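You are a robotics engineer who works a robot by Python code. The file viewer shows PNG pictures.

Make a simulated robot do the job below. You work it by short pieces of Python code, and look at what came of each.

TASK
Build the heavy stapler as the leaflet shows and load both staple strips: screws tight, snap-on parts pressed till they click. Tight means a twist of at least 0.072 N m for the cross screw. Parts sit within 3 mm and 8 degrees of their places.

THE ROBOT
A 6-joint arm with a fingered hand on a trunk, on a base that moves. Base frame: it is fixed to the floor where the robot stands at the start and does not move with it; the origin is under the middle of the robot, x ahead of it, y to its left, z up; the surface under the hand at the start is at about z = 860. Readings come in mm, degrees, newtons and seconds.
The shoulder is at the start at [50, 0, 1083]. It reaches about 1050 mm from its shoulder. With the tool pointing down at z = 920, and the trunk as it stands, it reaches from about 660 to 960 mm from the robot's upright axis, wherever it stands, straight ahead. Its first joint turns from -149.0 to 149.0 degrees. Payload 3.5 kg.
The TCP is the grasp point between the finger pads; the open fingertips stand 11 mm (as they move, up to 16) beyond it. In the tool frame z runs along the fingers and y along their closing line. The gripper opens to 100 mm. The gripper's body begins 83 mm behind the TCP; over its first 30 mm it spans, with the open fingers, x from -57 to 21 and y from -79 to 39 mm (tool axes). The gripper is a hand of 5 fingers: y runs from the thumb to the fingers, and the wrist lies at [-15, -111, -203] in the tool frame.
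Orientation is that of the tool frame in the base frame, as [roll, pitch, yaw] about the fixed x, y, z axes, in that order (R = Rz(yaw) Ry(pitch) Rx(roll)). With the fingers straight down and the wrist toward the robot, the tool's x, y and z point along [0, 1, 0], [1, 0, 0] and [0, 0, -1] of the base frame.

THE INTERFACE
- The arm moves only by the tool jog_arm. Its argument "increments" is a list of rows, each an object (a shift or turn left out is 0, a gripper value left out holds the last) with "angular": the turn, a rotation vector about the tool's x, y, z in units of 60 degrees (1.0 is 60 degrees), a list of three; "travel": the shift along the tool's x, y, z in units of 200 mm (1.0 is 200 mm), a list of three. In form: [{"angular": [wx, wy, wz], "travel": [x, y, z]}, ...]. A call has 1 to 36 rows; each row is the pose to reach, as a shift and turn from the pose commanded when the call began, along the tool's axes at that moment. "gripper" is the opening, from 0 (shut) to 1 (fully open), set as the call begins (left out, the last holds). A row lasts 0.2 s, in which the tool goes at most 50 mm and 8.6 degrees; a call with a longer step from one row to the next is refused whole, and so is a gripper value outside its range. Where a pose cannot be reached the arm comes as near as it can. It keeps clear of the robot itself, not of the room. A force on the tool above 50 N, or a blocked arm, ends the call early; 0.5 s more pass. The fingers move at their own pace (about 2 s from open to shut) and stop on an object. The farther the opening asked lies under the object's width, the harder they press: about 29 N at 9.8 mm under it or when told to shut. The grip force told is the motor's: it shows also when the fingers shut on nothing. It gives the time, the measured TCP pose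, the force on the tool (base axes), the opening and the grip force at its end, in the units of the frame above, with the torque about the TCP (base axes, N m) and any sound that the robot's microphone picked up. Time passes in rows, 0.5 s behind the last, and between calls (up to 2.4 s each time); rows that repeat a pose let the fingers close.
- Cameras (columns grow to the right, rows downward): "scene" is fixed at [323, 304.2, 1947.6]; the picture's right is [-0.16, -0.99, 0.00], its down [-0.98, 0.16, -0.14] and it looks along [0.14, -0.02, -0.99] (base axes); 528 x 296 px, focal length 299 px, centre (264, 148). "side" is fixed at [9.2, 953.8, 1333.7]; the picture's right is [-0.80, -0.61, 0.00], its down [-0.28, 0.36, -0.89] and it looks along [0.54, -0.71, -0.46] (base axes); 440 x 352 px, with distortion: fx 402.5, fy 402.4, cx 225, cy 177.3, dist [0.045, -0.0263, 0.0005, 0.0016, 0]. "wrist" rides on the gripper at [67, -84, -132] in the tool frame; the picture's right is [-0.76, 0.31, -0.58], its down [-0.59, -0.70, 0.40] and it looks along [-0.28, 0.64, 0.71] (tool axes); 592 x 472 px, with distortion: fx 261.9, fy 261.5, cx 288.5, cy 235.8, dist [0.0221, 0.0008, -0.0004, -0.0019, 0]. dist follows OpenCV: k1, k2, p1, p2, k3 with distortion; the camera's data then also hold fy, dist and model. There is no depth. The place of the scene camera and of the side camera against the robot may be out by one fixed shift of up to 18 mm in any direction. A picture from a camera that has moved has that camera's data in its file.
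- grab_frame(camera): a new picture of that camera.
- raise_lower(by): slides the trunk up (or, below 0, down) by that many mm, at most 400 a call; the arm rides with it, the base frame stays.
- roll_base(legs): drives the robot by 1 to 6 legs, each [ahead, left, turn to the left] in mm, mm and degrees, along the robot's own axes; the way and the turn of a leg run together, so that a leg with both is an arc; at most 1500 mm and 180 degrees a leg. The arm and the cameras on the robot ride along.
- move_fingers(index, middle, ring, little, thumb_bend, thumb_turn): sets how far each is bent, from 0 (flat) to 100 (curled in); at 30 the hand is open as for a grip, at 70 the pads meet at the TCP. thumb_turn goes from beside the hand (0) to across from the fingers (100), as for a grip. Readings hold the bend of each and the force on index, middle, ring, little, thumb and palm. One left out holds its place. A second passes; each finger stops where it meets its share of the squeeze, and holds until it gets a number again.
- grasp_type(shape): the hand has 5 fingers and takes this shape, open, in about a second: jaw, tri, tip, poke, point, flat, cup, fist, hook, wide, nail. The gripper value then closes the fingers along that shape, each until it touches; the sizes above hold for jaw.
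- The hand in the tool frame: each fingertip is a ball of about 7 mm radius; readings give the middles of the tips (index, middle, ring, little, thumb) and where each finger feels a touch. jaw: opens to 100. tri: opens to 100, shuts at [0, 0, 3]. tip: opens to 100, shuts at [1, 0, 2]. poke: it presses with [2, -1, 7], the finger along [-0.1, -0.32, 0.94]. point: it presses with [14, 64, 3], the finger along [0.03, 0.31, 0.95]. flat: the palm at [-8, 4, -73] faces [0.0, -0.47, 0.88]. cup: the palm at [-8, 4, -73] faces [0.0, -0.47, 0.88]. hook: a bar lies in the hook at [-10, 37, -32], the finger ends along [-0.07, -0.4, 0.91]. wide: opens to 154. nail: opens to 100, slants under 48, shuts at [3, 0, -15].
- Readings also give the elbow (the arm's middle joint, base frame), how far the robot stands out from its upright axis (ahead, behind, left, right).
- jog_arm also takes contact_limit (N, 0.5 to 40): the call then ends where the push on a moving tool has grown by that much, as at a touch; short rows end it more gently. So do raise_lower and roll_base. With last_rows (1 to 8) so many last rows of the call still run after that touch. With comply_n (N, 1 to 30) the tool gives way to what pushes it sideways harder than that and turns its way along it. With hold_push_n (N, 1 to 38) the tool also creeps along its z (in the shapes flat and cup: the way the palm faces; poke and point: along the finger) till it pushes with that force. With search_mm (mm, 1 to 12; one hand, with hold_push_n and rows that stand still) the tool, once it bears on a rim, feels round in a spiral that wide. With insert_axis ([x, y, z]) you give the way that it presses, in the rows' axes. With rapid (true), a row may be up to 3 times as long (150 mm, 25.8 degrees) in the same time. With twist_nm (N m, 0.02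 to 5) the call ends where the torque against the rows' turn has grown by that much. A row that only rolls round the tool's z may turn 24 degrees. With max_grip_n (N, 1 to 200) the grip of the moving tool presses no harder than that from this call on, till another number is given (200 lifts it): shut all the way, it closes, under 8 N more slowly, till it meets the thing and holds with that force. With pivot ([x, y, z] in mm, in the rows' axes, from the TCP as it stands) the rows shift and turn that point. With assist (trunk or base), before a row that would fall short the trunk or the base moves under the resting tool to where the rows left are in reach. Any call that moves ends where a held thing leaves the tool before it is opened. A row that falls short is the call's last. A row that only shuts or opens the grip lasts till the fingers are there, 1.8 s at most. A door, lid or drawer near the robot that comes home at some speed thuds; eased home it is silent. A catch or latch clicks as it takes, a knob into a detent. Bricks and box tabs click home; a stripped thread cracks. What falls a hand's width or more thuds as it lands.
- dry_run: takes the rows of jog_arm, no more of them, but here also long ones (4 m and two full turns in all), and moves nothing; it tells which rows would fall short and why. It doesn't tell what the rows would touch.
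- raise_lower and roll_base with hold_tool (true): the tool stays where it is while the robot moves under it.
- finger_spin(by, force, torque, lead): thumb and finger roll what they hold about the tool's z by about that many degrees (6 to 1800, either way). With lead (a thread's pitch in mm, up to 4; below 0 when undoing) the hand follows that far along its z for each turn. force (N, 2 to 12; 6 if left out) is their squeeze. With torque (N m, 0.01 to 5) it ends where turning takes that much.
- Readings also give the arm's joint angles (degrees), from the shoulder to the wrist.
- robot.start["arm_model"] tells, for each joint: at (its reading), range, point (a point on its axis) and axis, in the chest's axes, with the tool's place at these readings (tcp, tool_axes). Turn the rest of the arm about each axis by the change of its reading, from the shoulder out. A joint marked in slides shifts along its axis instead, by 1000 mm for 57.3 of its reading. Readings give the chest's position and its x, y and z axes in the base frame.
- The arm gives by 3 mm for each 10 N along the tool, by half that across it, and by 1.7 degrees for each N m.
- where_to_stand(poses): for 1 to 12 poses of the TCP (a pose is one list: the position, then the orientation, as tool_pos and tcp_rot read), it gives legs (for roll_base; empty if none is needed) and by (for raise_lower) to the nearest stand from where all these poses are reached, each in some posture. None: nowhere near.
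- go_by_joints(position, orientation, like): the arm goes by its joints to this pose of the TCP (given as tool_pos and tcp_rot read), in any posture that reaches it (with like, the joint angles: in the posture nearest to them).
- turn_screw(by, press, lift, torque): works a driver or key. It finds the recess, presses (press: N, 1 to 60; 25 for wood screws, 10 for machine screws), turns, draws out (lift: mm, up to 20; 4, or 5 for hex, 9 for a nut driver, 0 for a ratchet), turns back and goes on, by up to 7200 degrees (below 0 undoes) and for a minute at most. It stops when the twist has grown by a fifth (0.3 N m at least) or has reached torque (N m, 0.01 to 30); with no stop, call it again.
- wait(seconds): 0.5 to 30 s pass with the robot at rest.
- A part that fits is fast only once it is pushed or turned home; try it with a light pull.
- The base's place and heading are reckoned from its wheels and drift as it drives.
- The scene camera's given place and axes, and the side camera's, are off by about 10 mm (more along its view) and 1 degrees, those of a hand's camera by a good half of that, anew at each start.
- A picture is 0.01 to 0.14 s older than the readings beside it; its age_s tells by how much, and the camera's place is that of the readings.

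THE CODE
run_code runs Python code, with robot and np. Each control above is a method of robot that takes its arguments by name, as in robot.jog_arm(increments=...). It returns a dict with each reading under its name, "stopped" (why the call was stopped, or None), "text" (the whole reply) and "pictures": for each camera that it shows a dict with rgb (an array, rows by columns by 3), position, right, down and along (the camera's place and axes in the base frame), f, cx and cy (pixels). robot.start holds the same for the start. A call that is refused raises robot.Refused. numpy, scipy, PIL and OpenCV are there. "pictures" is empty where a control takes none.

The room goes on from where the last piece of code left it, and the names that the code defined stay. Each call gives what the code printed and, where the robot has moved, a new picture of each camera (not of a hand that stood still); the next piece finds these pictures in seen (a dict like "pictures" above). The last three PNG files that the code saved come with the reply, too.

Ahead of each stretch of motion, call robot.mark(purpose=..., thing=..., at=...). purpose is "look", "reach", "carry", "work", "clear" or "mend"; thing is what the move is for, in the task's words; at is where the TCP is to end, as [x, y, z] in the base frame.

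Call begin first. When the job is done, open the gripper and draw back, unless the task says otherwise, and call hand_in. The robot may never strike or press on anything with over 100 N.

Request:
begin()

```text
The code runs in /workdir/runs/start0.
time_s: 0.0
tool_pos: [599.1, -236.7, 1135.4]
tcp_rot: [179.9, 0.0, 90.0]
ft_force: [-0.6, 0.0, 0.0]
wrist_torque: [-0.02, 0.01, 0.03]
grip_width: 100.2
gripper_force: 0.2
shape: jaw
bend: [30.0, 30.0, 30.0, 30.0, 30.0, 98.0]
finger forces: [0.0, 0.0, 0.0, 0.0, 0.0, 0.0]
fingertips: [[5.7, 54.8, 0.3], [-10.9, 57.1, 3.7], [-27.6, 58.2, 0.3], [-42.5, 52.8, -21.1], [0.3, -58.8, 2.3]]
joint angles: [29.7, 116.7, 0.0, 4.9, 17.5, -83.8, -26.5]
elbow: [409.0, -208.4, 1292.6]
trunk travel left (down, up): [-578.0, 132.0]
robot x, y, heading: [-2.1, -5.2, -0.3]
stands out: [670.0, 310.0, 310.0, 310.0]
chest position: [0.7, 0.0, 1082.2]
chest axes: [[1.0, 0.0, 0.0008], [0.0, 1.0, -0.0001], [-0.0008, 0.0001, 1.0]]
at 0 s; pictures: scene, wrist, side
```

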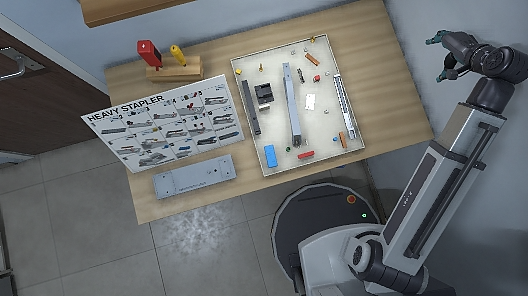

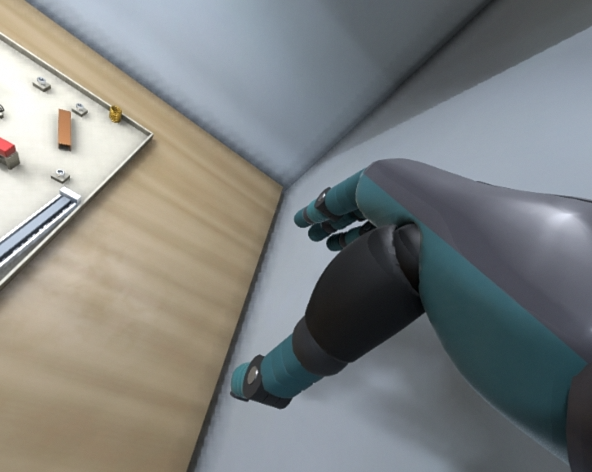

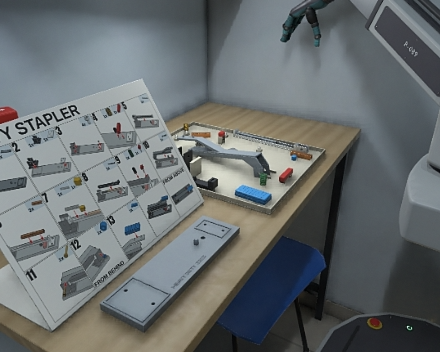

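```python
import cv2, json
from PIL import Image
print(robot.start.keys())
print(robot.start['arm_model'])
P=robot.start['pictures']
for k,v in P.items():
    print(k,{a:b for a,b in v.items() if a!='rgb'})
def sv(name,img,box=None,s=3):
    if box is not None:
        x0,y0,x1,y1=box; img=img[y0:y1,x0:x1]
    im=cv2.resize(img,None,fx=s,fy=s,interpolation=cv2.INTER_CUBIC)
    Image.fromarray(im).save(name)
sv('a.png',P['scene']['rgb'],(70,20,250,230),6)
sv('b.png',P['scene']['rgb'],(220,20,380,190),7)
sv('c.png',P['side']['rgb'],(0,70,340,340),4)
```

```text
dict_keys(['stopped', 'text', 'time_s', 'tool_pos', 'tcp_rot', 'ft_force', 'wrist_torque', 'grip_width', 'gripper_force', 'shape', 'bend', 'finger forces', 'fingertips', 'joint angles', 'elbow', 'trunk travel left (down, up)', 'robot x, y, heading', 'stands out', 'chest position', 'chest axes', 'pictures', 'arm_model'])
{'at': [29.73, 116.69, 0.0, 4.91, 17.47, -83.78, -26.46], 'range': [[-147.0, 147.0], [38.0, 138.0], [0.0, 0.0], [0.0, 19.0], [-164.0, 164.0], [-115.0, 115.0], [-172.0, 172.0]], 'point': [[50.8, -0.1, -129.7], [50.9, -0.1, 0.3], [330.4, -159.6, 161.7], [412.4, -206.5, 209.1], [412.4, -206.5, 209.1], [490.0, -250.8, 253.9], [529.1, -250.8, 202.0]], 'axis': [[-0.0008, 0.0001, -1.0], [-0.4959, -0.8684, 0.0003], [0.0, 0.0, 0.0], [0.7763, -0.4431, 0.4484], [0.7763, -0.4431, 0.4484], [-0.3562, -0.8952, -0.268], [0.6012, 0.0, -0.7991]], 'slides': [False, False, False, True, False, False, False], 'tcp': [601.1, -235.8, 50.9], 'tool_axes': [[0.0001, 1.0, 0.0001], [1.0, -0.0001, -0.0008], [-0.0008, 0.0001, -1.0]]}
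scene {'position': array([ 323. ,  304.2, 1947.6]), 'right': array([-0.164 , -0.9865,  0.    ]), 'down': array([-0.9771,  0.1624, -0.1375]), 'along': array([ 0.1356, -0.0225, -0.9905]), 'f': 299.4, 'cx': 264.0, 'cy': 148.0, 'age_s': 0.046}
wrist {'position': array([ 516. , -169.7, 1267. ]), 'right': array([ 0.3051, -0.7564,  0.5785]), 'down': array([-0.7019, -0.5892, -0.4002]), 'along': array([ 0.6436, -0.284 , -0.7108]), 'f': 261.9, 'cx': 288.5, 'cy': 235.8, 'fy': 261.5, 'dist': array([ 0.0221,  0.0008, -0.0004, -0.0019,  0.    ]), 'model': 'radial', 'age_s': 0.019}
side {'position': array([   9.2,  953.8, 1333.7]), 'right': array([-0.7961, -0.6051,  0.    ]), 'down': array([-0.2774,  0.365 , -0.8887]), 'along': array([ 0.5378, -0.7076, -0.4584]), 'f': 402.5, 'cx': 225.0, 'cy': 177.3, 'fy': 402.4, 'dist': array([ 0.045 , -0.0263,  0.0005,  0.0016,  0.    ]), 'model': 'radial', 'age_s': 0.023}
at 0 s; pictures: a.png, b.png, c.png
```

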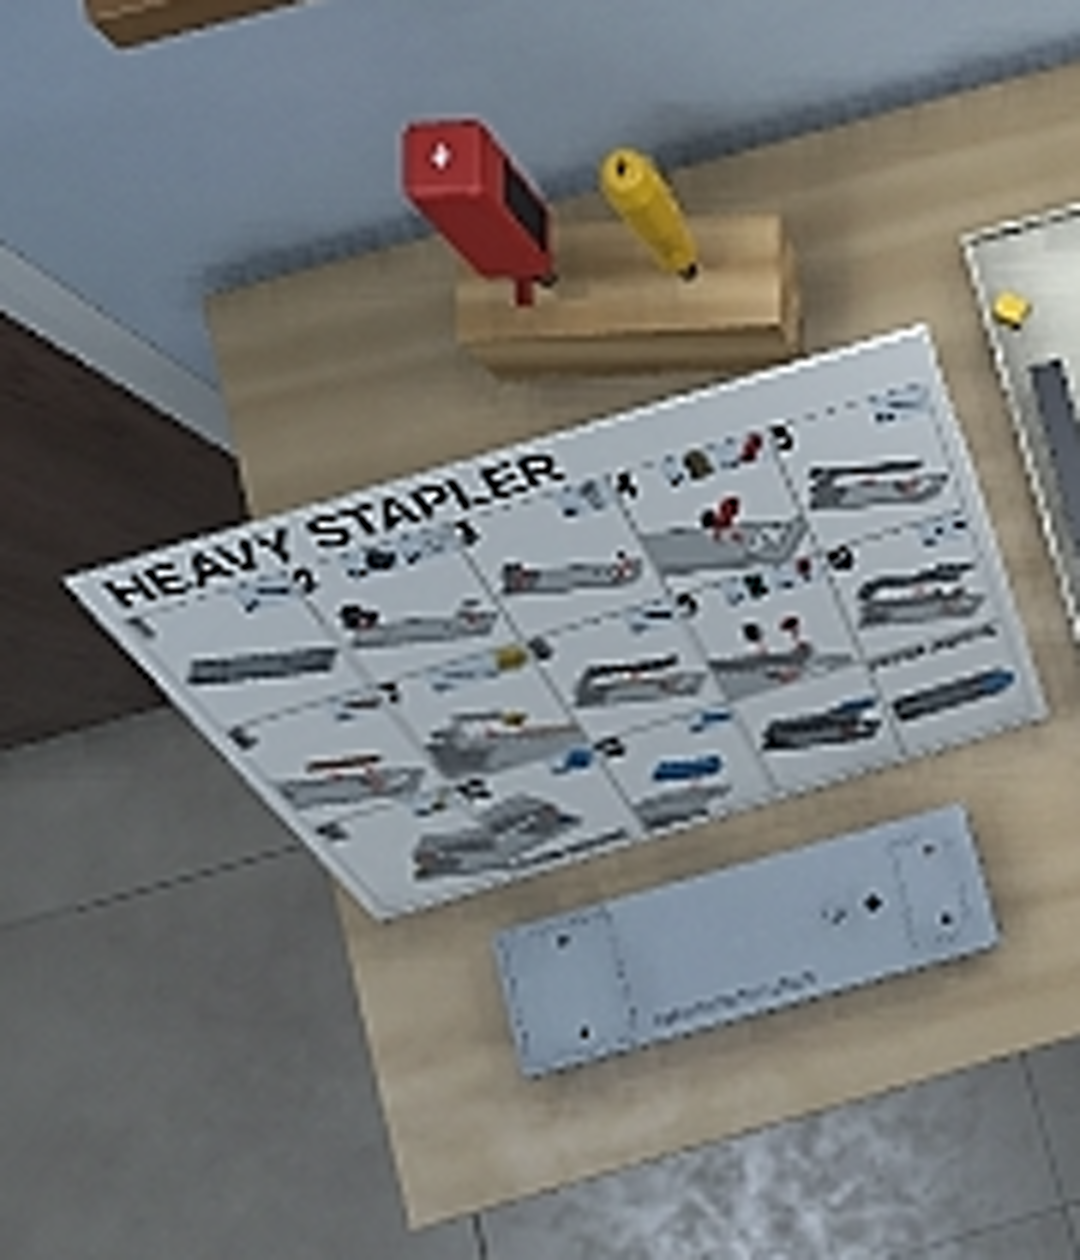

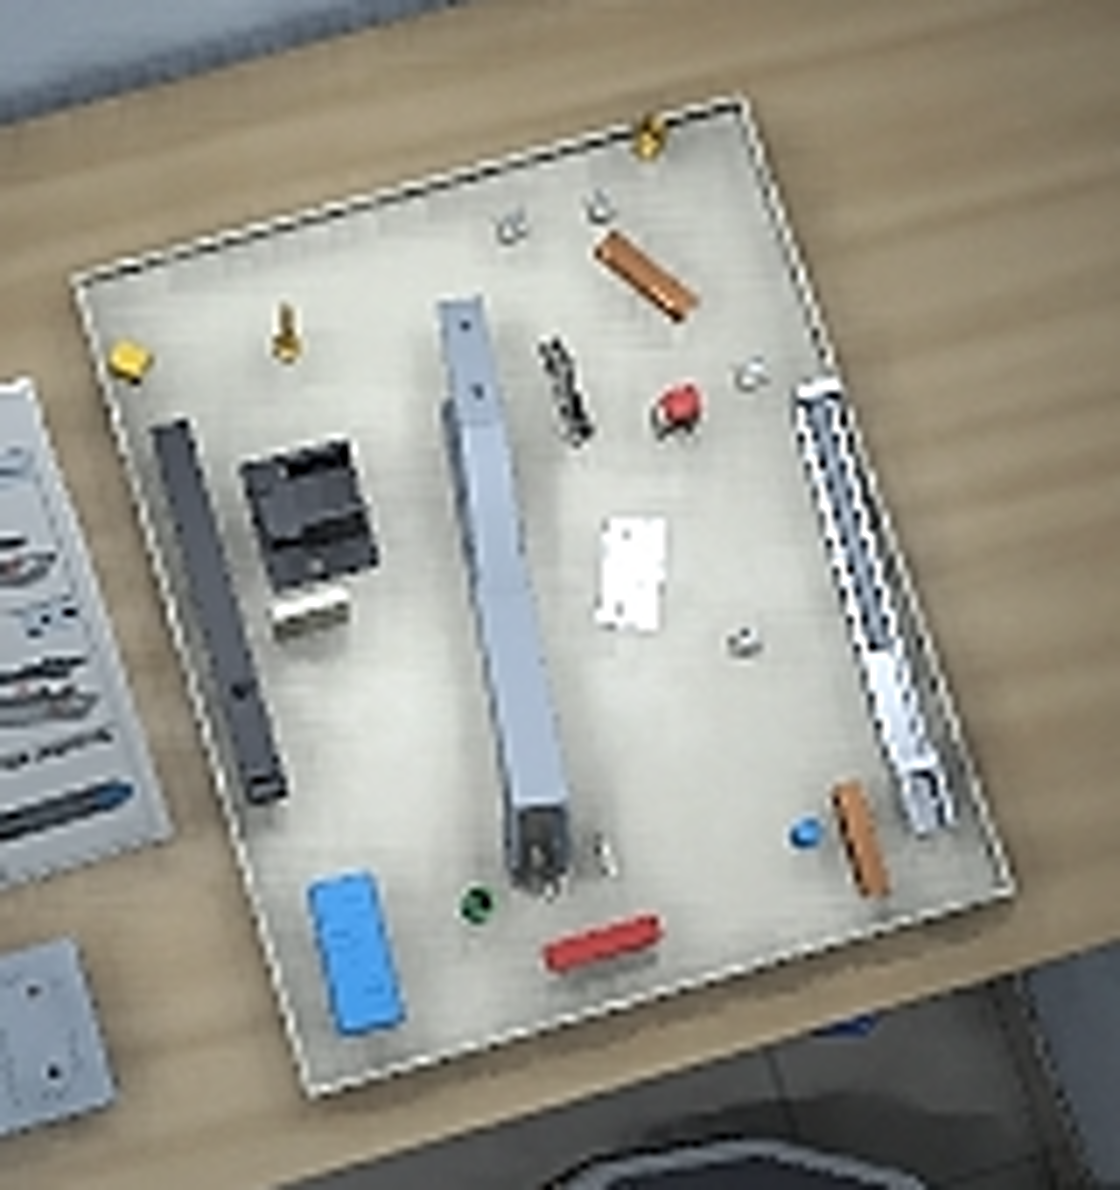

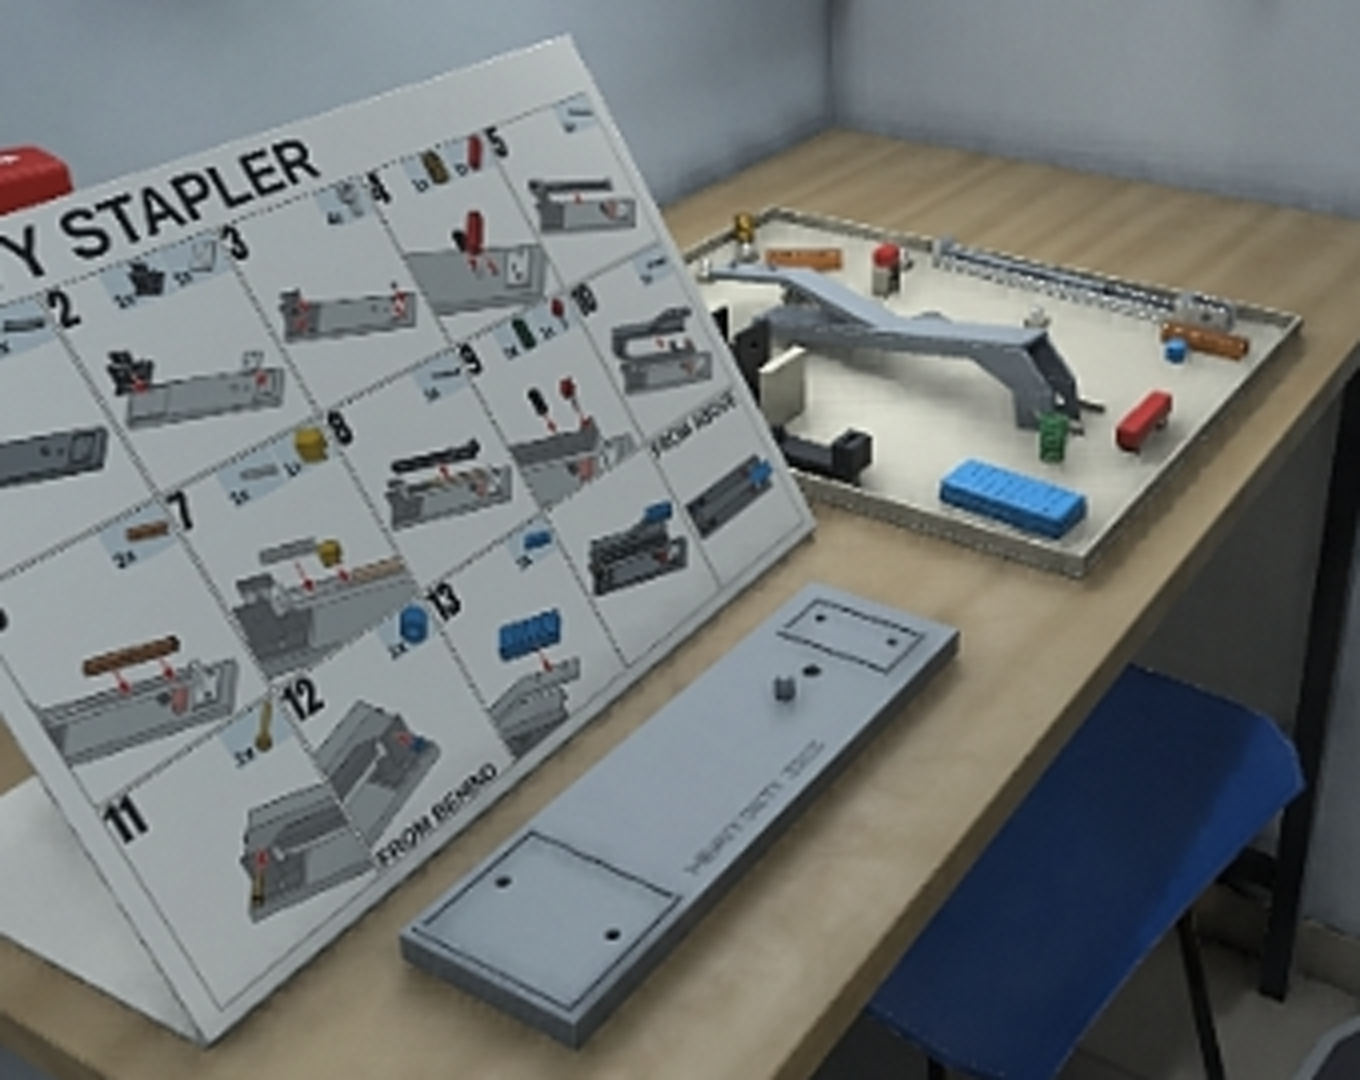

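```python
from scipy.spatial.transform import Rotation as Rot
def grab(cam,n=1):
    acc=None
    for i in range(n):
        r=robot.grab_frame(camera=cam); p=r['pictures'][cam]
        acc=p['rgb'].astype(float) if acc is None else acc+p['rgb']
    p=dict(p); p['rgb']=np.clip(acc/n+0.5,0,255).astype(np.uint8); p['f32']=(acc/n).astype(np.float32)
    return p
def Kd(p):
    K=np.array([[p['f'],0,p['cx']],[0,p.get('fy',p['f']),p['cy']],[0,0,1.]])
    d=np.array(p.get('dist',np.zeros(5)),float)
    return K,d
def Rc(p): return np.array([p['right'],p['down'],p['along']],float).T
def ray(p,uv):
    K,d=Kd(p)
    n=cv2.undistortPoints(np.array(uv,float).reshape(-1,1,2),K,d).reshape(-1,2)
    v=np.c_[n,np.ones(len(n))]@Rc(p).T
    return v/np.linalg.norm(v,axis=1)[:,None]
def onz(p,uv,z):
    v=ray(p,uv); c=np.array(p['position'],float)
    return np.squeeze(c+v*((z-c[2])/v[:,2])[:,None])
def proj(p,X):
    K,d=Kd(p); X=np.array(X,float).reshape(-1,3)
    Y=(X-np.array(p['position']))@Rc(p)
    return np.squeeze(cv2.projectPoints(Y,np.zeros(3),np.zeros(3),K,d)[0])
def tri(obs):
    A=np.zeros((3,3));b=np.zeros(3)
    for p,uv in obs:
        v=ray(p,uv)[0];M=np.eye(3)-np.outer(v,v);A+=M;b+=M@np.array(p['position'])
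    X=np.linalg.solve(A,b)
    return X,[np.round(proj(p,X)-np.array(uv),1) for p,uv in obs]
np.set_printoptions(precision=2,suppress=True,linewidth=150)
sc0=grab('scene',12); sd0=grab('side',12); w0=grab('wrist',8)
sv('a.png',sc0['rgb'],None,3)
sv('b.png',sc0['rgb'],(220,20,380,190),7)
sv('c.png',sd0['rgb'],(150,110,340,230),8)
for n,uv in dict(tFL=(138,224),tBL=(104,69),tFR=(434,139),tray1=(231,60),tray2=(326,35),tray3=(365,147),tray4=(264,177),b1=(152.5,175.5),b2=(230.5,154),b3=(236.5,177),b4=(157.5,199.5),leafBL=(134,173),leafBR=(244,139)).items():
    print(n,onz(sc0,uv,860))
```

```text
tFL [276.96 764.4  860.  ]
tBL [871.3  830.59 860.  ]
tFR [ 402.23 -343.62  860.  ]
tray1 [827.68 348.27 860.  ]
tray2 [868.09 -29.61 860.  ]
tray3 [414.77 -86.69 860.  ]
tray4 [367.38 296.87 860.  ]
b1 [438.93 694.3  860.  ]
b2 [470.13 403.99 860.  ]
b3 [383.7  395.04 860.  ]
b4 [350.74 686.35 860.  ]
leafBL [458.92 759.44 860.  ]
leafBR [516.98 346.67 860.  ]
at 0 s; pictures: a.png, b.png, c.png
```

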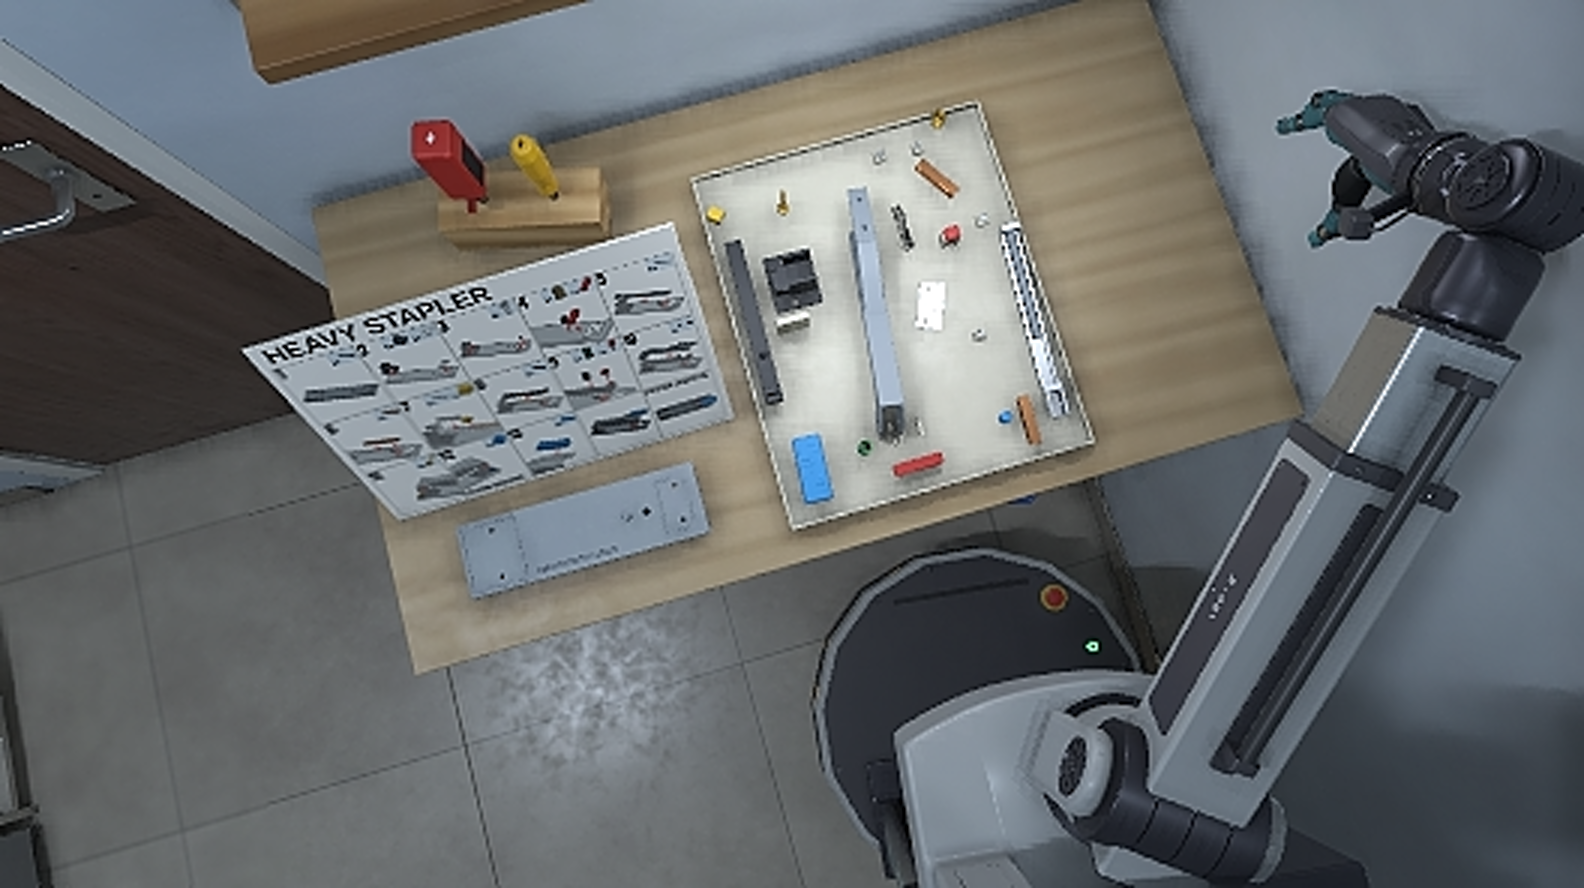

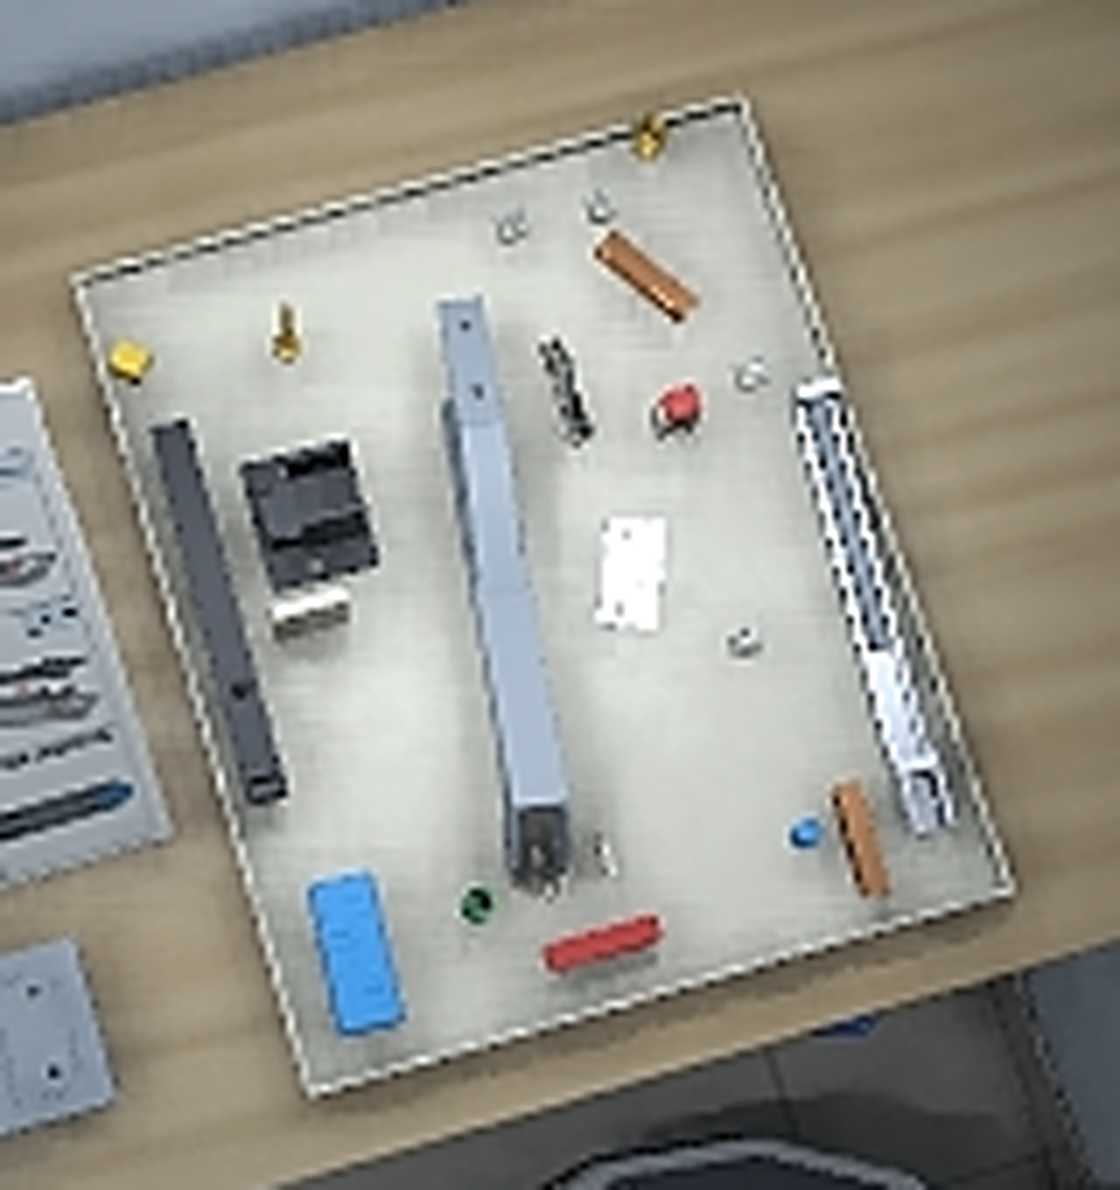

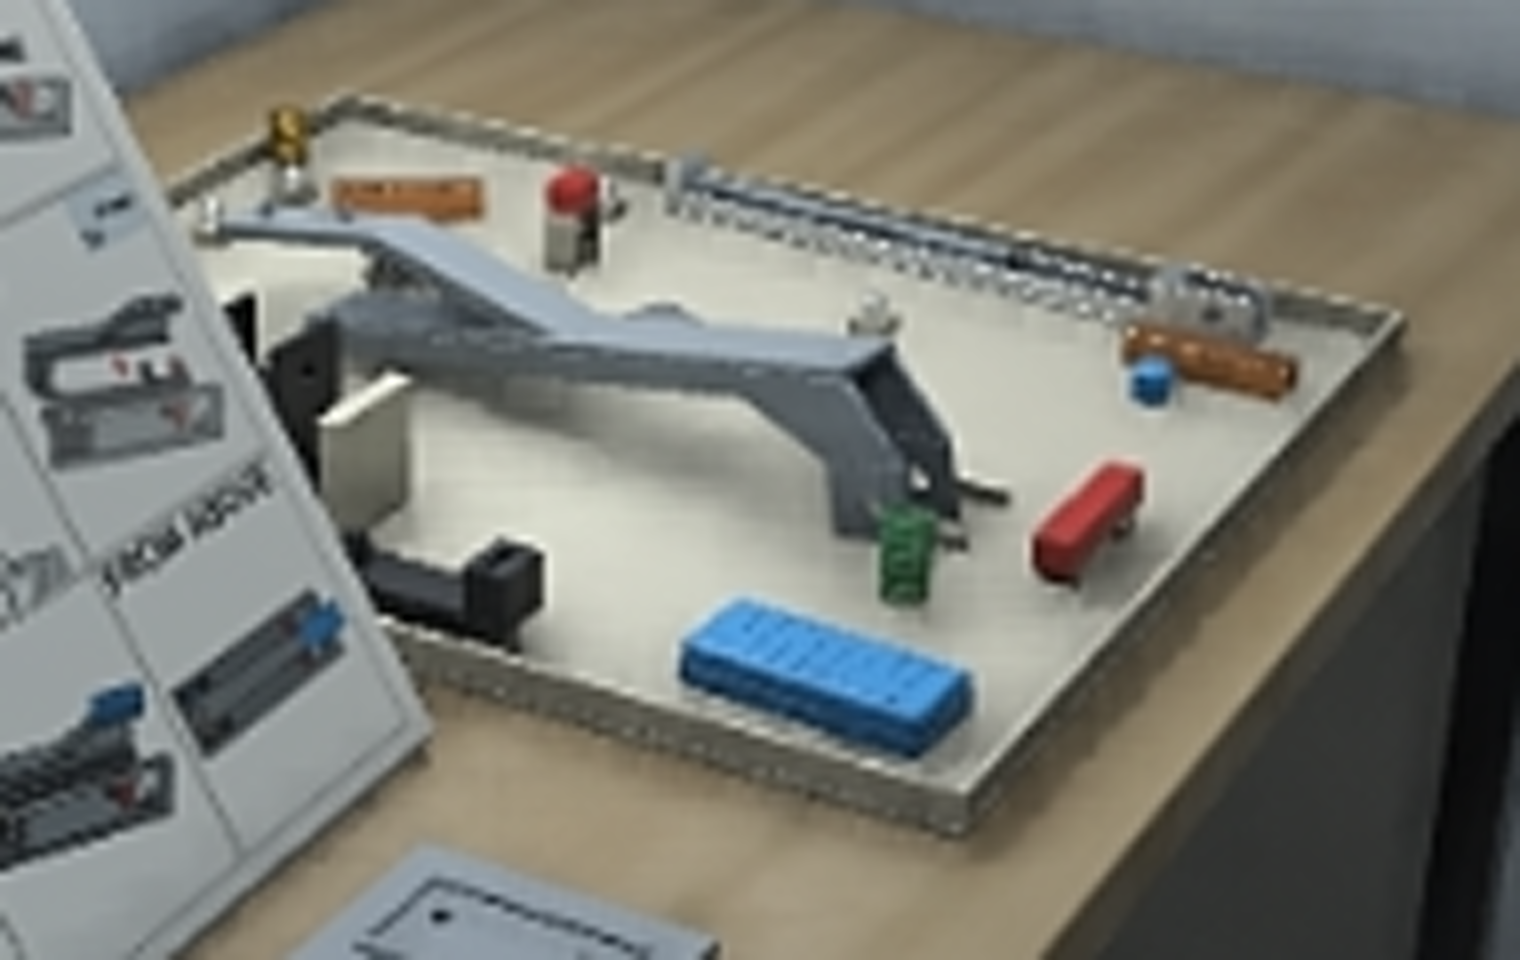

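```python
def s7(x,y): return (220+(x+.5)/7-.5,20+(y+.5)/7-.5)
parts0=dict(bracket=(310,510,880),anvil=(632,572,866),s1=(512,228,870),s2=(600,207,870),s3=(750,375,870),s4=(743,642,870),gspring=(648,145,870),redbar=(602,943,875),magF=(820,385,880),magB=(935,828,880),st1=(645,277,872),st2=(860,838,872),sspring=(565,390,868),pusher=(128,360,870),covA=(170,425,872),covB=(268,800,880),green=(477,903,875),blade=(678,405,895),levA=(460,300,930),levB=(545,880,870),pin=(287,345,868),cap=(805,832,868),pad=(355,953,875),white=(310,603,900))
PP={}
for n,(x,y,z) in parts0.items():
    PP[n]=onz(sc0,s7(x,y),z); print(n,PP[n])
print('leafTR',tri([(sc0,(224,74.5)),(sd0,(142.3,79))]))
print('leafBR',tri([(sc0,(244,139)),(sd0,(203,203))]))
print('leafBL',tri([(sc0,(134,173)),(sd0,(51.5,331))]))
print('b2',tri([(sc0,(230.3,153.8)),(sd0,(204,215.8))]))
print('b3',tri([(sc0,(236.3,176.5)),(sd0,(239.5,227.5))]))
print('b4',tri([(sc0,(157.3,199.2)),(sd0,(144,324))]))
print('b1',tri([(sc0,(152,175.5)),(sd0,(100,302.5))]))
print('drv top',tri([(sc0,(143.3,45.7)),(sd0,(3.5,109))]))
print('tray4',tri([(sc0,(264,176.5)),(sd0,(270.5,209))]))
print('tray3',tri([(sc0,(364.5,146.5)),(sd0,(325,149))]))
print('tray2',tri([(sc0,(326,34)),(sd0,(193.7,121.7))]))
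print('lev tip',tri([(sc0,s7(462,298)),(sd0,(150+230/8,110+215/8))]))
for z in (860,900): print(onz(sc0,[(161,66.5),(184.5,65.3)],z))
```

```text
bracket [673.75 246.48 880.  ]
anvil [616.47  82.16 866.  ]
s1 [815.65 111.67 870.  ]
s2 [819.68  62.3  870.  ]
s3 [712.45   0.19 870.  ]
s4 [568.28  32.2  870.  ]
gspring [850.63  29.88 870.  ]
redbar [422.68 135.69 875.  ]
magF [697.26 -32.69 880.  ]
magB [452.81 -44.2  880.  ]
st1 [775.41  46.07 872.  ]
st2 [455.02  -7.24 872.  ]
sspring [721.21  99.47 868.  ]
pusher [775.65 328.88 870.  ]
covA [735.15 312.2  872.  ]
covB [523.85 293.43 880.  ]
green [453.72 195.59 875.  ]
blade [693.46  47.64 895.  ]
levA [754.35 155.44 930.  ]
levB [460.41 158.11 870.  ]
pin [770.8  242.95 868.  ]
cap [463.33  19.31 868.  ]
pad [438.44 262.09 875.  ]
white [618.24 255.69 900.  ]
leafTR (array([ 670.44,  368.  , 1122.36]), [array([-1.6, -1.3]), array([2.7, 0.8])])
leafBR (array([522.78, 350.51, 858.33]), [array([-1.3, -1.3]), array([2.9, 0.4])])
leafBL (array([463.39, 764.69, 860.37]), [array([-1.6, -1. ]), array([4.7, 0.6])])
b2 (array([473.92, 406.66, 871.68]), [array([-1.1, -1.1]), array([2.6, 0.4])])
b3 (array([389.3 , 397.14, 872.15]), [array([-0.9, -1.1]), array([2.5, 0.3])])
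b4 (array([355.17, 684.75, 875.5 ]), [array([-1.1, -0.9]), array([3.3, 0.5])])
b1 (array([441.72, 695.2 , 873.82]), [array([-1.3, -0.9]), array([3.6, 0.5])])
drv top (array([ 816.37,  601.07, 1085.48]), [array([-1.7, -1. ]), array([3. , 1.1])])
tray4 (array([374.47, 299.85, 873.34]), [array([-1.2, -1.5]), array([3.1, 0.3])])
tray3 (array([422.31, -77.66, 872.74]), [array([-1.2, -1.6]), array([2.6, 0. ])])
tray2 (array([872.86, -21.44, 873.88]), [array([-1.6, -1.7]), array([2.6, 0.5])])
lev tip (array([776.43, 154.27, 897.13]), [array([-1.7, -1.6]), array([2.9, 0.6])])
[[845.64 615.36 860.  ]
 [835.72 526.38 860.  ]]
[[826.42 603.91 900.  ]
 [816.86 518.21 900.  ]]
at 0 s; pictures: none, as the robot has not moved
```

```python
lib=r'''
import numpy as np, cv2, pickle
from PIL import Image
from scipy.spatial.transform import Rotation as Rot, Slerp
def Rz(a): return Rot.from_euler('z',a,degrees=True).as_matrix()
def Rx(a): return Rot.from_euler('x',a,degrees=True).as_matrix()
def Ry(a): return Rot.from_euler('y',a,degrees=True).as_matrix()
def Rax(ax,a):
    ax=np.array(ax,float); return Rot.from_rotvec(ax/np.linalg.norm(ax)*np.radians(a)).as_matrix()
R0=np.array([[0,1,0],[1,0,0],[0,0,-1.]])
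def down(yaw): return Rz(yaw)@R0     # yaw: heading of tool y (0: wrist toward -x)
def rpy2R(e): return Rot.from_euler('xyz',e,degrees=True).as_matrix()
def R2rpy(R): return Rot.from_matrix(R).as_euler('xyz',degrees=True)
def ang(Ra,Rb): return np.degrees(Rot.from_matrix(Ra.T@Rb).magnitude())
def A(*x): return np.array(x,float)
def unit(v): v=np.array(v,float); return v/np.linalg.norm(v)
'''
exec(lib)
class S: pass
S.last=robot.start; S.cp=A(*robot.start['tool_pos']); S.cR=rpy2R(robot.start['tcp_rot'])
S.views={}
def meas(): return A(*S.last['tool_pos']),rpy2R(S.last['tcp_rot'])
def show(r,full=False):
    if full: print(r['text']); return
    print('t',r['time_s'],'pos',r['tool_pos'],'rot',r['tcp_rot'],'F',r['ft_force'],'T',r['wrist_torque'],'w',r['grip_width'],'gf',r['gripper_force'],'stop',r['stopped'])
    known=('time_s','tool_pos','tcp_rot','ft_force','wrist_torque','grip_width','gripper_force','shape','bend','finger forces','fingertips','joint angles','elbow','trunk travel','robot x','stands out','chest')
    ex=[l for l in r['text'].split('\n') if not l.startswith(known)]
    if ex: print('   ',' | '.join(ex))
def ikq(p,R,chest=None,head=None):
    if chest is None: chest=A(*S.last['chest position'])
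    ax=np.array(S.last['chest axes'][0]); h=np.degrees(np.arctan2(ax[1],ax[0])) if head is None else head
    Rh=Rz(-h); w=Rh@(p+R@A(-15,-111,-203)-chest)-A(50.8,0,0)
    L=np.linalg.norm(w); el=np.degrees(np.arcsin(w[2]/L)); az=np.degrees(np.arctan2(w[1],w[0]))
    a=Rh@R@A(0,.6012,.7991); j6=np.degrees(np.arccos(a@w/L))
    return dict(L=round(L),el=round(el,1),az=round(az,1),j6=round(j6,1),ok=bool(482<L<809 and -51<el<47 and j6<114))
def plan(wps,v=170.,w=36.,blend=30.,start=None,acc=2):
    p0,Rr=start if start is not None else (S.cp,S.cR)
    Ps=[np.array(p0,float)];Rs=[Rr];Vs=[v]
    for wp in wps:
        Ps.append(np.array(wp[0],float)); Rs.append(Rs[-1] if wp[1] is None else wp[1]); Vs.append(wp[2] if len(wp)>2 else v)
    T=[0]
    for i in range(1,len(Ps)):
        T.append(T[-1]+max(np.linalg.norm(Ps[i]-Ps[i-1])/Vs[i],ang(Rs[i-1],Rs[i])/w,1e-3))
    T=np.array(T); sl=Slerp(T,Rot.from_matrix(np.array(Rs))); Pa=np.array(Ps)
    # moving-average in time rounds corners and eases start and end
    win=0.2*acc; n=int(np.ceil((T[-1]+win)/0.2-1e-6)); sc=(T[-1]+win)/(n*0.2)
    out=[]
    for k in range(1,n+1):
        t=k*0.2*sc; ts=np.clip(t-np.linspace(0,win,9),0,T[-1])
        p=np.array([np.interp(ts,T,Pa[:,j]).mean() for j in range(3)])
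        out.append((p,sl(ts).mean().as_matrix()))
    out[-1]=(Ps[-1],Rs[-1])
    return out
def rows_of(poses,base=None):
    p0,Rr=base if base is not None else (S.cp,S.cR)
    return [dict(travel=list(map(float,Rr.T@(p-p0)/200)),angular=list(map(float,np.degrees(Rot.from_matrix(Rr.T@R).as_rotvec())/60))) for p,R in poses]
def dry(wps,**k):
    ps=plan(wps,**k); st=max(1,int(np.ceil(len(ps)/35))); ps=ps[::-1][::st][::-1]
    r=robot.dry_run(increments=rows_of(ps)); print(len(ps),r['text'])
def run(poses,quiet=False,**kw):
    while poses:
        ch,poses=poses[:36],poses[36:]
        r=robot.jog_arm(increments=rows_of(ch),**kw); S.last=r; kw.pop('gripper',None)
        soft=any(k in kw for k in('hold_push_n','comply_n','search_mm'))
        if r['stopped'] or soft:
            S.cp,S.cR=meas()[0],(ch[-1][1] if ang(ch[-1][1],meas()[1])<0.7 else meas()[1])
            if r['stopped']: break
        else: S.cp,S.cR=ch[-1]
    if not quiet:
        show(r); print('    meas-cmd',meas()[0]-S.cp,np.degrees(Rot.from_matrix(meas()[1]@S.cR.T).as_rotvec()),'q',r['joint angles'],'chest z',r['chest position'][2])
    return r
def go(wps,v=170.,w=36.,acc=2,**kw):
    return run(plan(wps,v=v,w=w,acc=acc),**kw)
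def snap(name,n=4,cam='wrist'):
    p=grab(cam,n); p['tp'],p['tR']=meas(); p['tips']=np.array(S.last['fingertips']); p['cp'],p['cR']=S.cp.copy(),S.cR.copy(); S.views[name]=p; return p
W=[(A(760,-20,1000),down(10)),(A(660,170,1010),down(25)),(A(490,400,1060),down(22)),(A(455,600,1060),down(22))]
for p,R in W: print(ikq(p,R))
dry(W)
```

```text
{'L': 616, 'el': np.float64(11.3), 'az': np.float64(-5.1), 'j6': np.float64(65.6), 'ok': True}
{'L': 542, 'el': np.float64(14.0), 'az': np.float64(12.0), 'j6': np.float64(67.9), 'ok': True}
{'L': 517, 'el': np.float64(20.4), 'az': np.float64(45.3), 'j6': np.float64(76.2), 'ok': True}
{'L': 650, 'el': np.float64(16.1), 'az': np.float64(60.6), 'j6': np.float64(76.8), 'ok': True}
32 every row is in reach
fingertips at the last pose, as now bent (base frame): [[505.0, 627.0, 1059.0], [513.0, 612.0, 1055.0], [519.0, 596.0, 1059.0], [521.0, 581.0, 1080.0], [402.0, 579.0, 1056.0]]
at 0 s; pictures: scene, wrist, side
```

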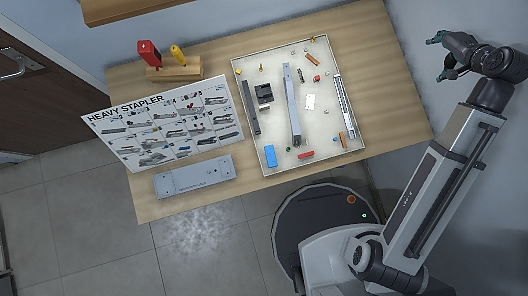

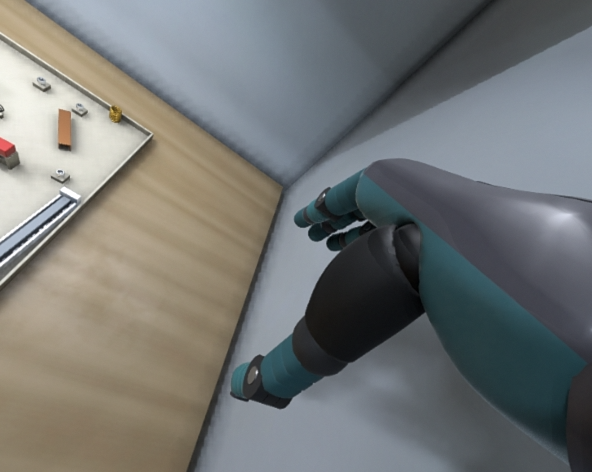

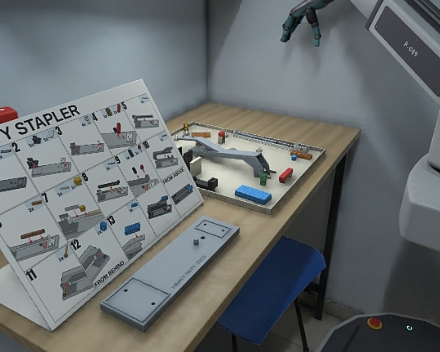

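```python
robot.mark(purpose='look',thing='parts in the tray',at=[730,-50,965])
r=go([(A(730,-50,965),down(6))])
show(r,True); print(r['pictures'].keys())
p=snap('t1',6); sv('a.png',p['rgb'],None,2.5)
```

```text
t 3.2 pos [730.0, -48.3, 961.8] rot [-179.7, 0.2, 95.9] F [0.6, 0.3, -0.4] T [0.02, 0.02, 0.0] w 100.2 gf 0.0 stop None
    joints allow a turn about the tool's z of: [120.0, -50.0]
    meas-cmd [ 0.   1.7 -3.2] [-0.23  0.28 -0.1 ] q [7.5, 98.2, 0.0, 6.0, 8.9, -62.5, -14.9] chest z 1082.2
time_s: 3.2
tool_pos: [730.0, -48.3, 961.8]
tcp_rot: [-179.7, 0.2, 95.9]
ft_force: [0.6, 0.3, -0.4]
wrist_torque: [0.02, 0.02, 0.0]
grip_width: 100.2
gripper_force: 0.0
shape: jaw
bend: [30.0, 30.0, 30.0, 30.0, 30.0, 98.0]
finger forces: [0.0, 0.0, 0.1, 0.0, 0.1, 0.0]
fingertips: [[5.7, 54.8, 0.3], [-10.9, 57.1, 3.7], [-27.6, 58.2, 0.3], [-42.5, 52.8, -21.1], [0.3, -58.8, 2.3]]
joint angles: [7.5, 98.2, 0.0, 6.0, 8.9, -62.5, -14.9]
elbow: [526.0, -61.8, 1152.9]
joints allow a turn about the tool's z of: [120.0, -50.0]
trunk travel left (down, up): [-578.0, 132.0]
robot x, y, heading: [-2.1, -5.2, -0.3]
stands out: [803.0, 310.0, 310.0, 310.0]
chest position: [1.0, 0.4, 1082.2]
chest axes: [[1.0, 0.0, 0.0006], [0.0, 1.0, -0.0005], [-0.0006, 0.0005, 1.0]]
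dict_keys([])
at 3 s; pictures: scene, wrist, side, a.png
```

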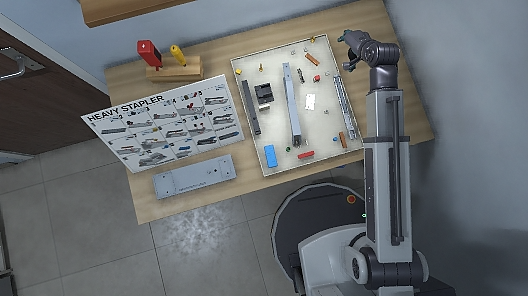

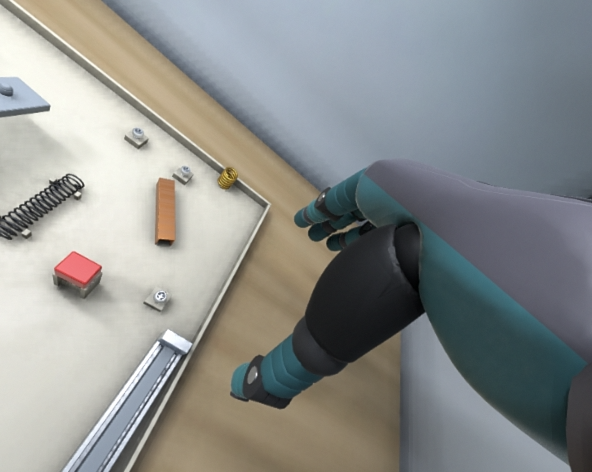

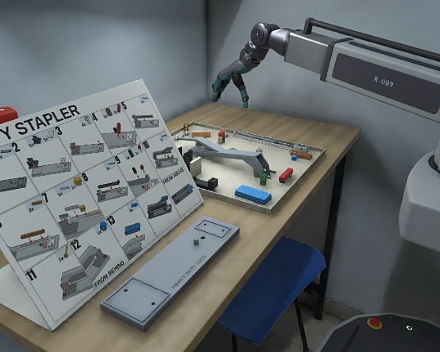

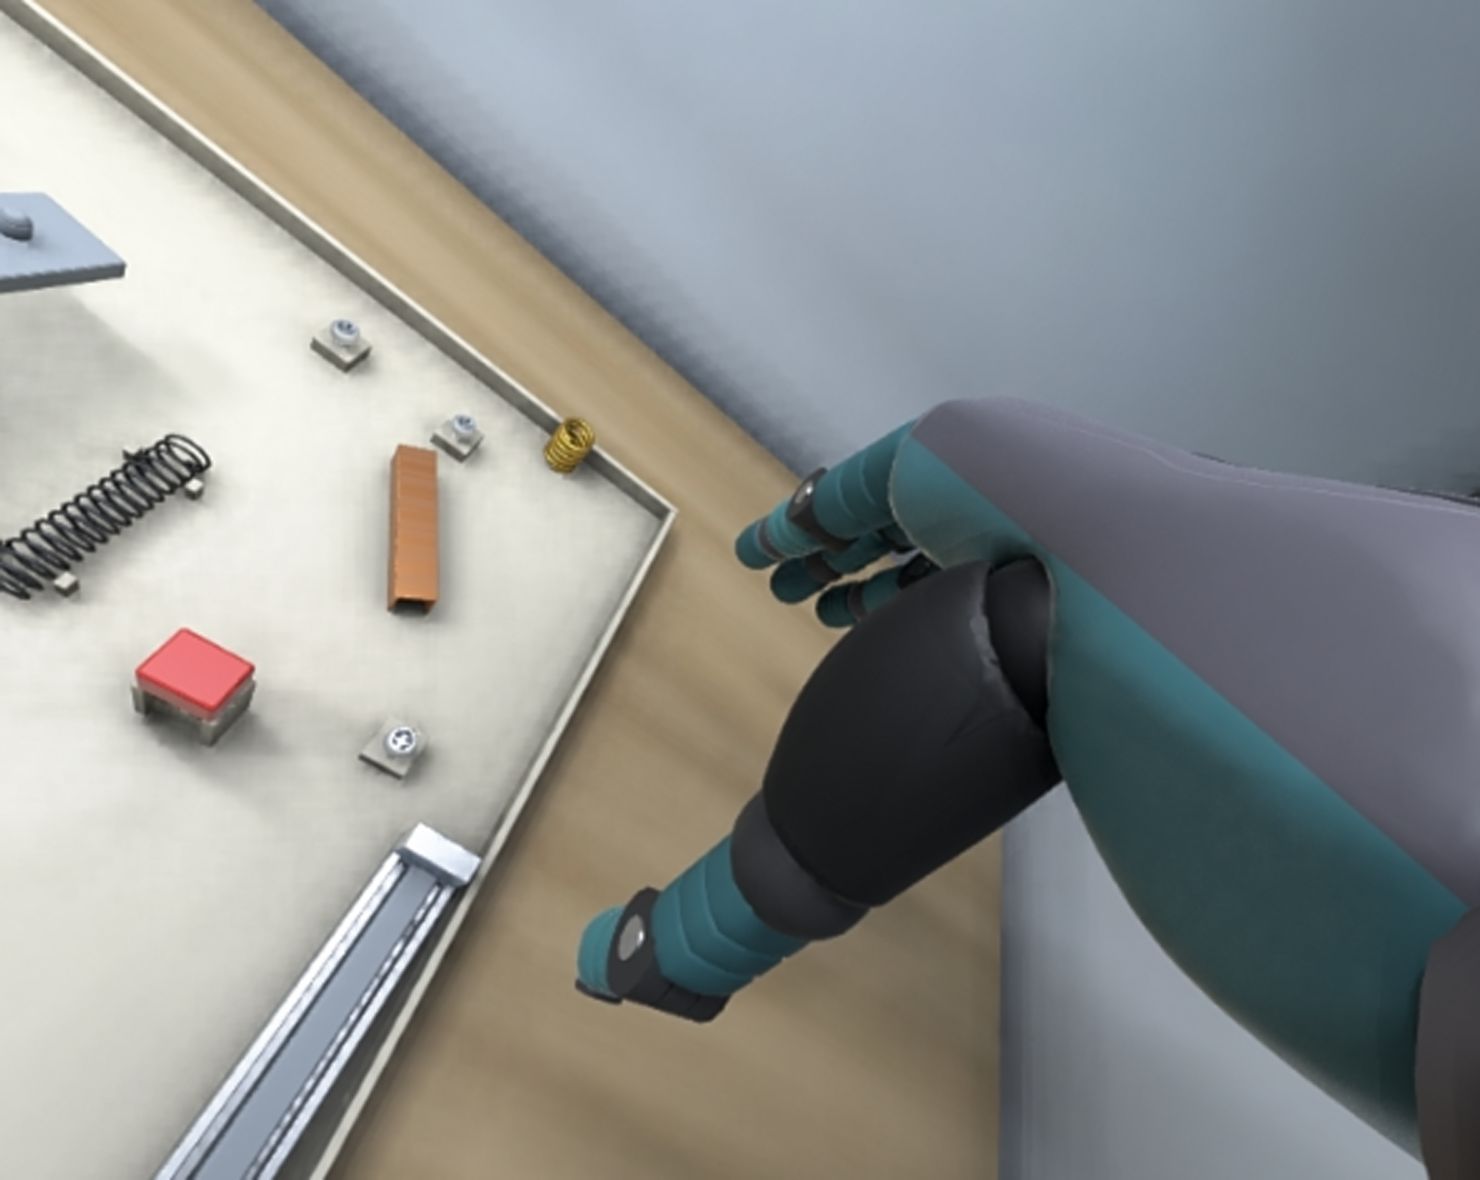

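```python
robot.mark(purpose='look',thing='bracket, anvil and lever in the tray',at=[640,130,985])
print(ikq(A(640,130,985),down(20)))
r=go([(A(640,130,985),down(20))])
p=snap('t2',6); sv('a.png',p['rgb'],(0,0,400,472),3)
```

```text
{'L': 506, 'el': np.float64(12.1), 'az': np.float64(9.0), 'j6': np.float64(65.8), 'ok': True}
t 5.3 pos [640.2, 131.1, 982.8] rot [-179.9, 0.3, 110.0] F [0.3, -0.8, -0.2] T [0.01, -0.04, 0.0] w 100.2 gf 0.1 stop None
    joints allow a turn about the tool's z of: [110.0, -50.0]
    meas-cmd [ 0.2  1.1 -2.2] [-0.32 -0.01 -0.  ] q [-9.2, 101.8, 0.0, 1.6, 6.8, -65.4, -11.6] chest z 1081.1
at 5 s; pictures: scene, wrist, side, a.png
```

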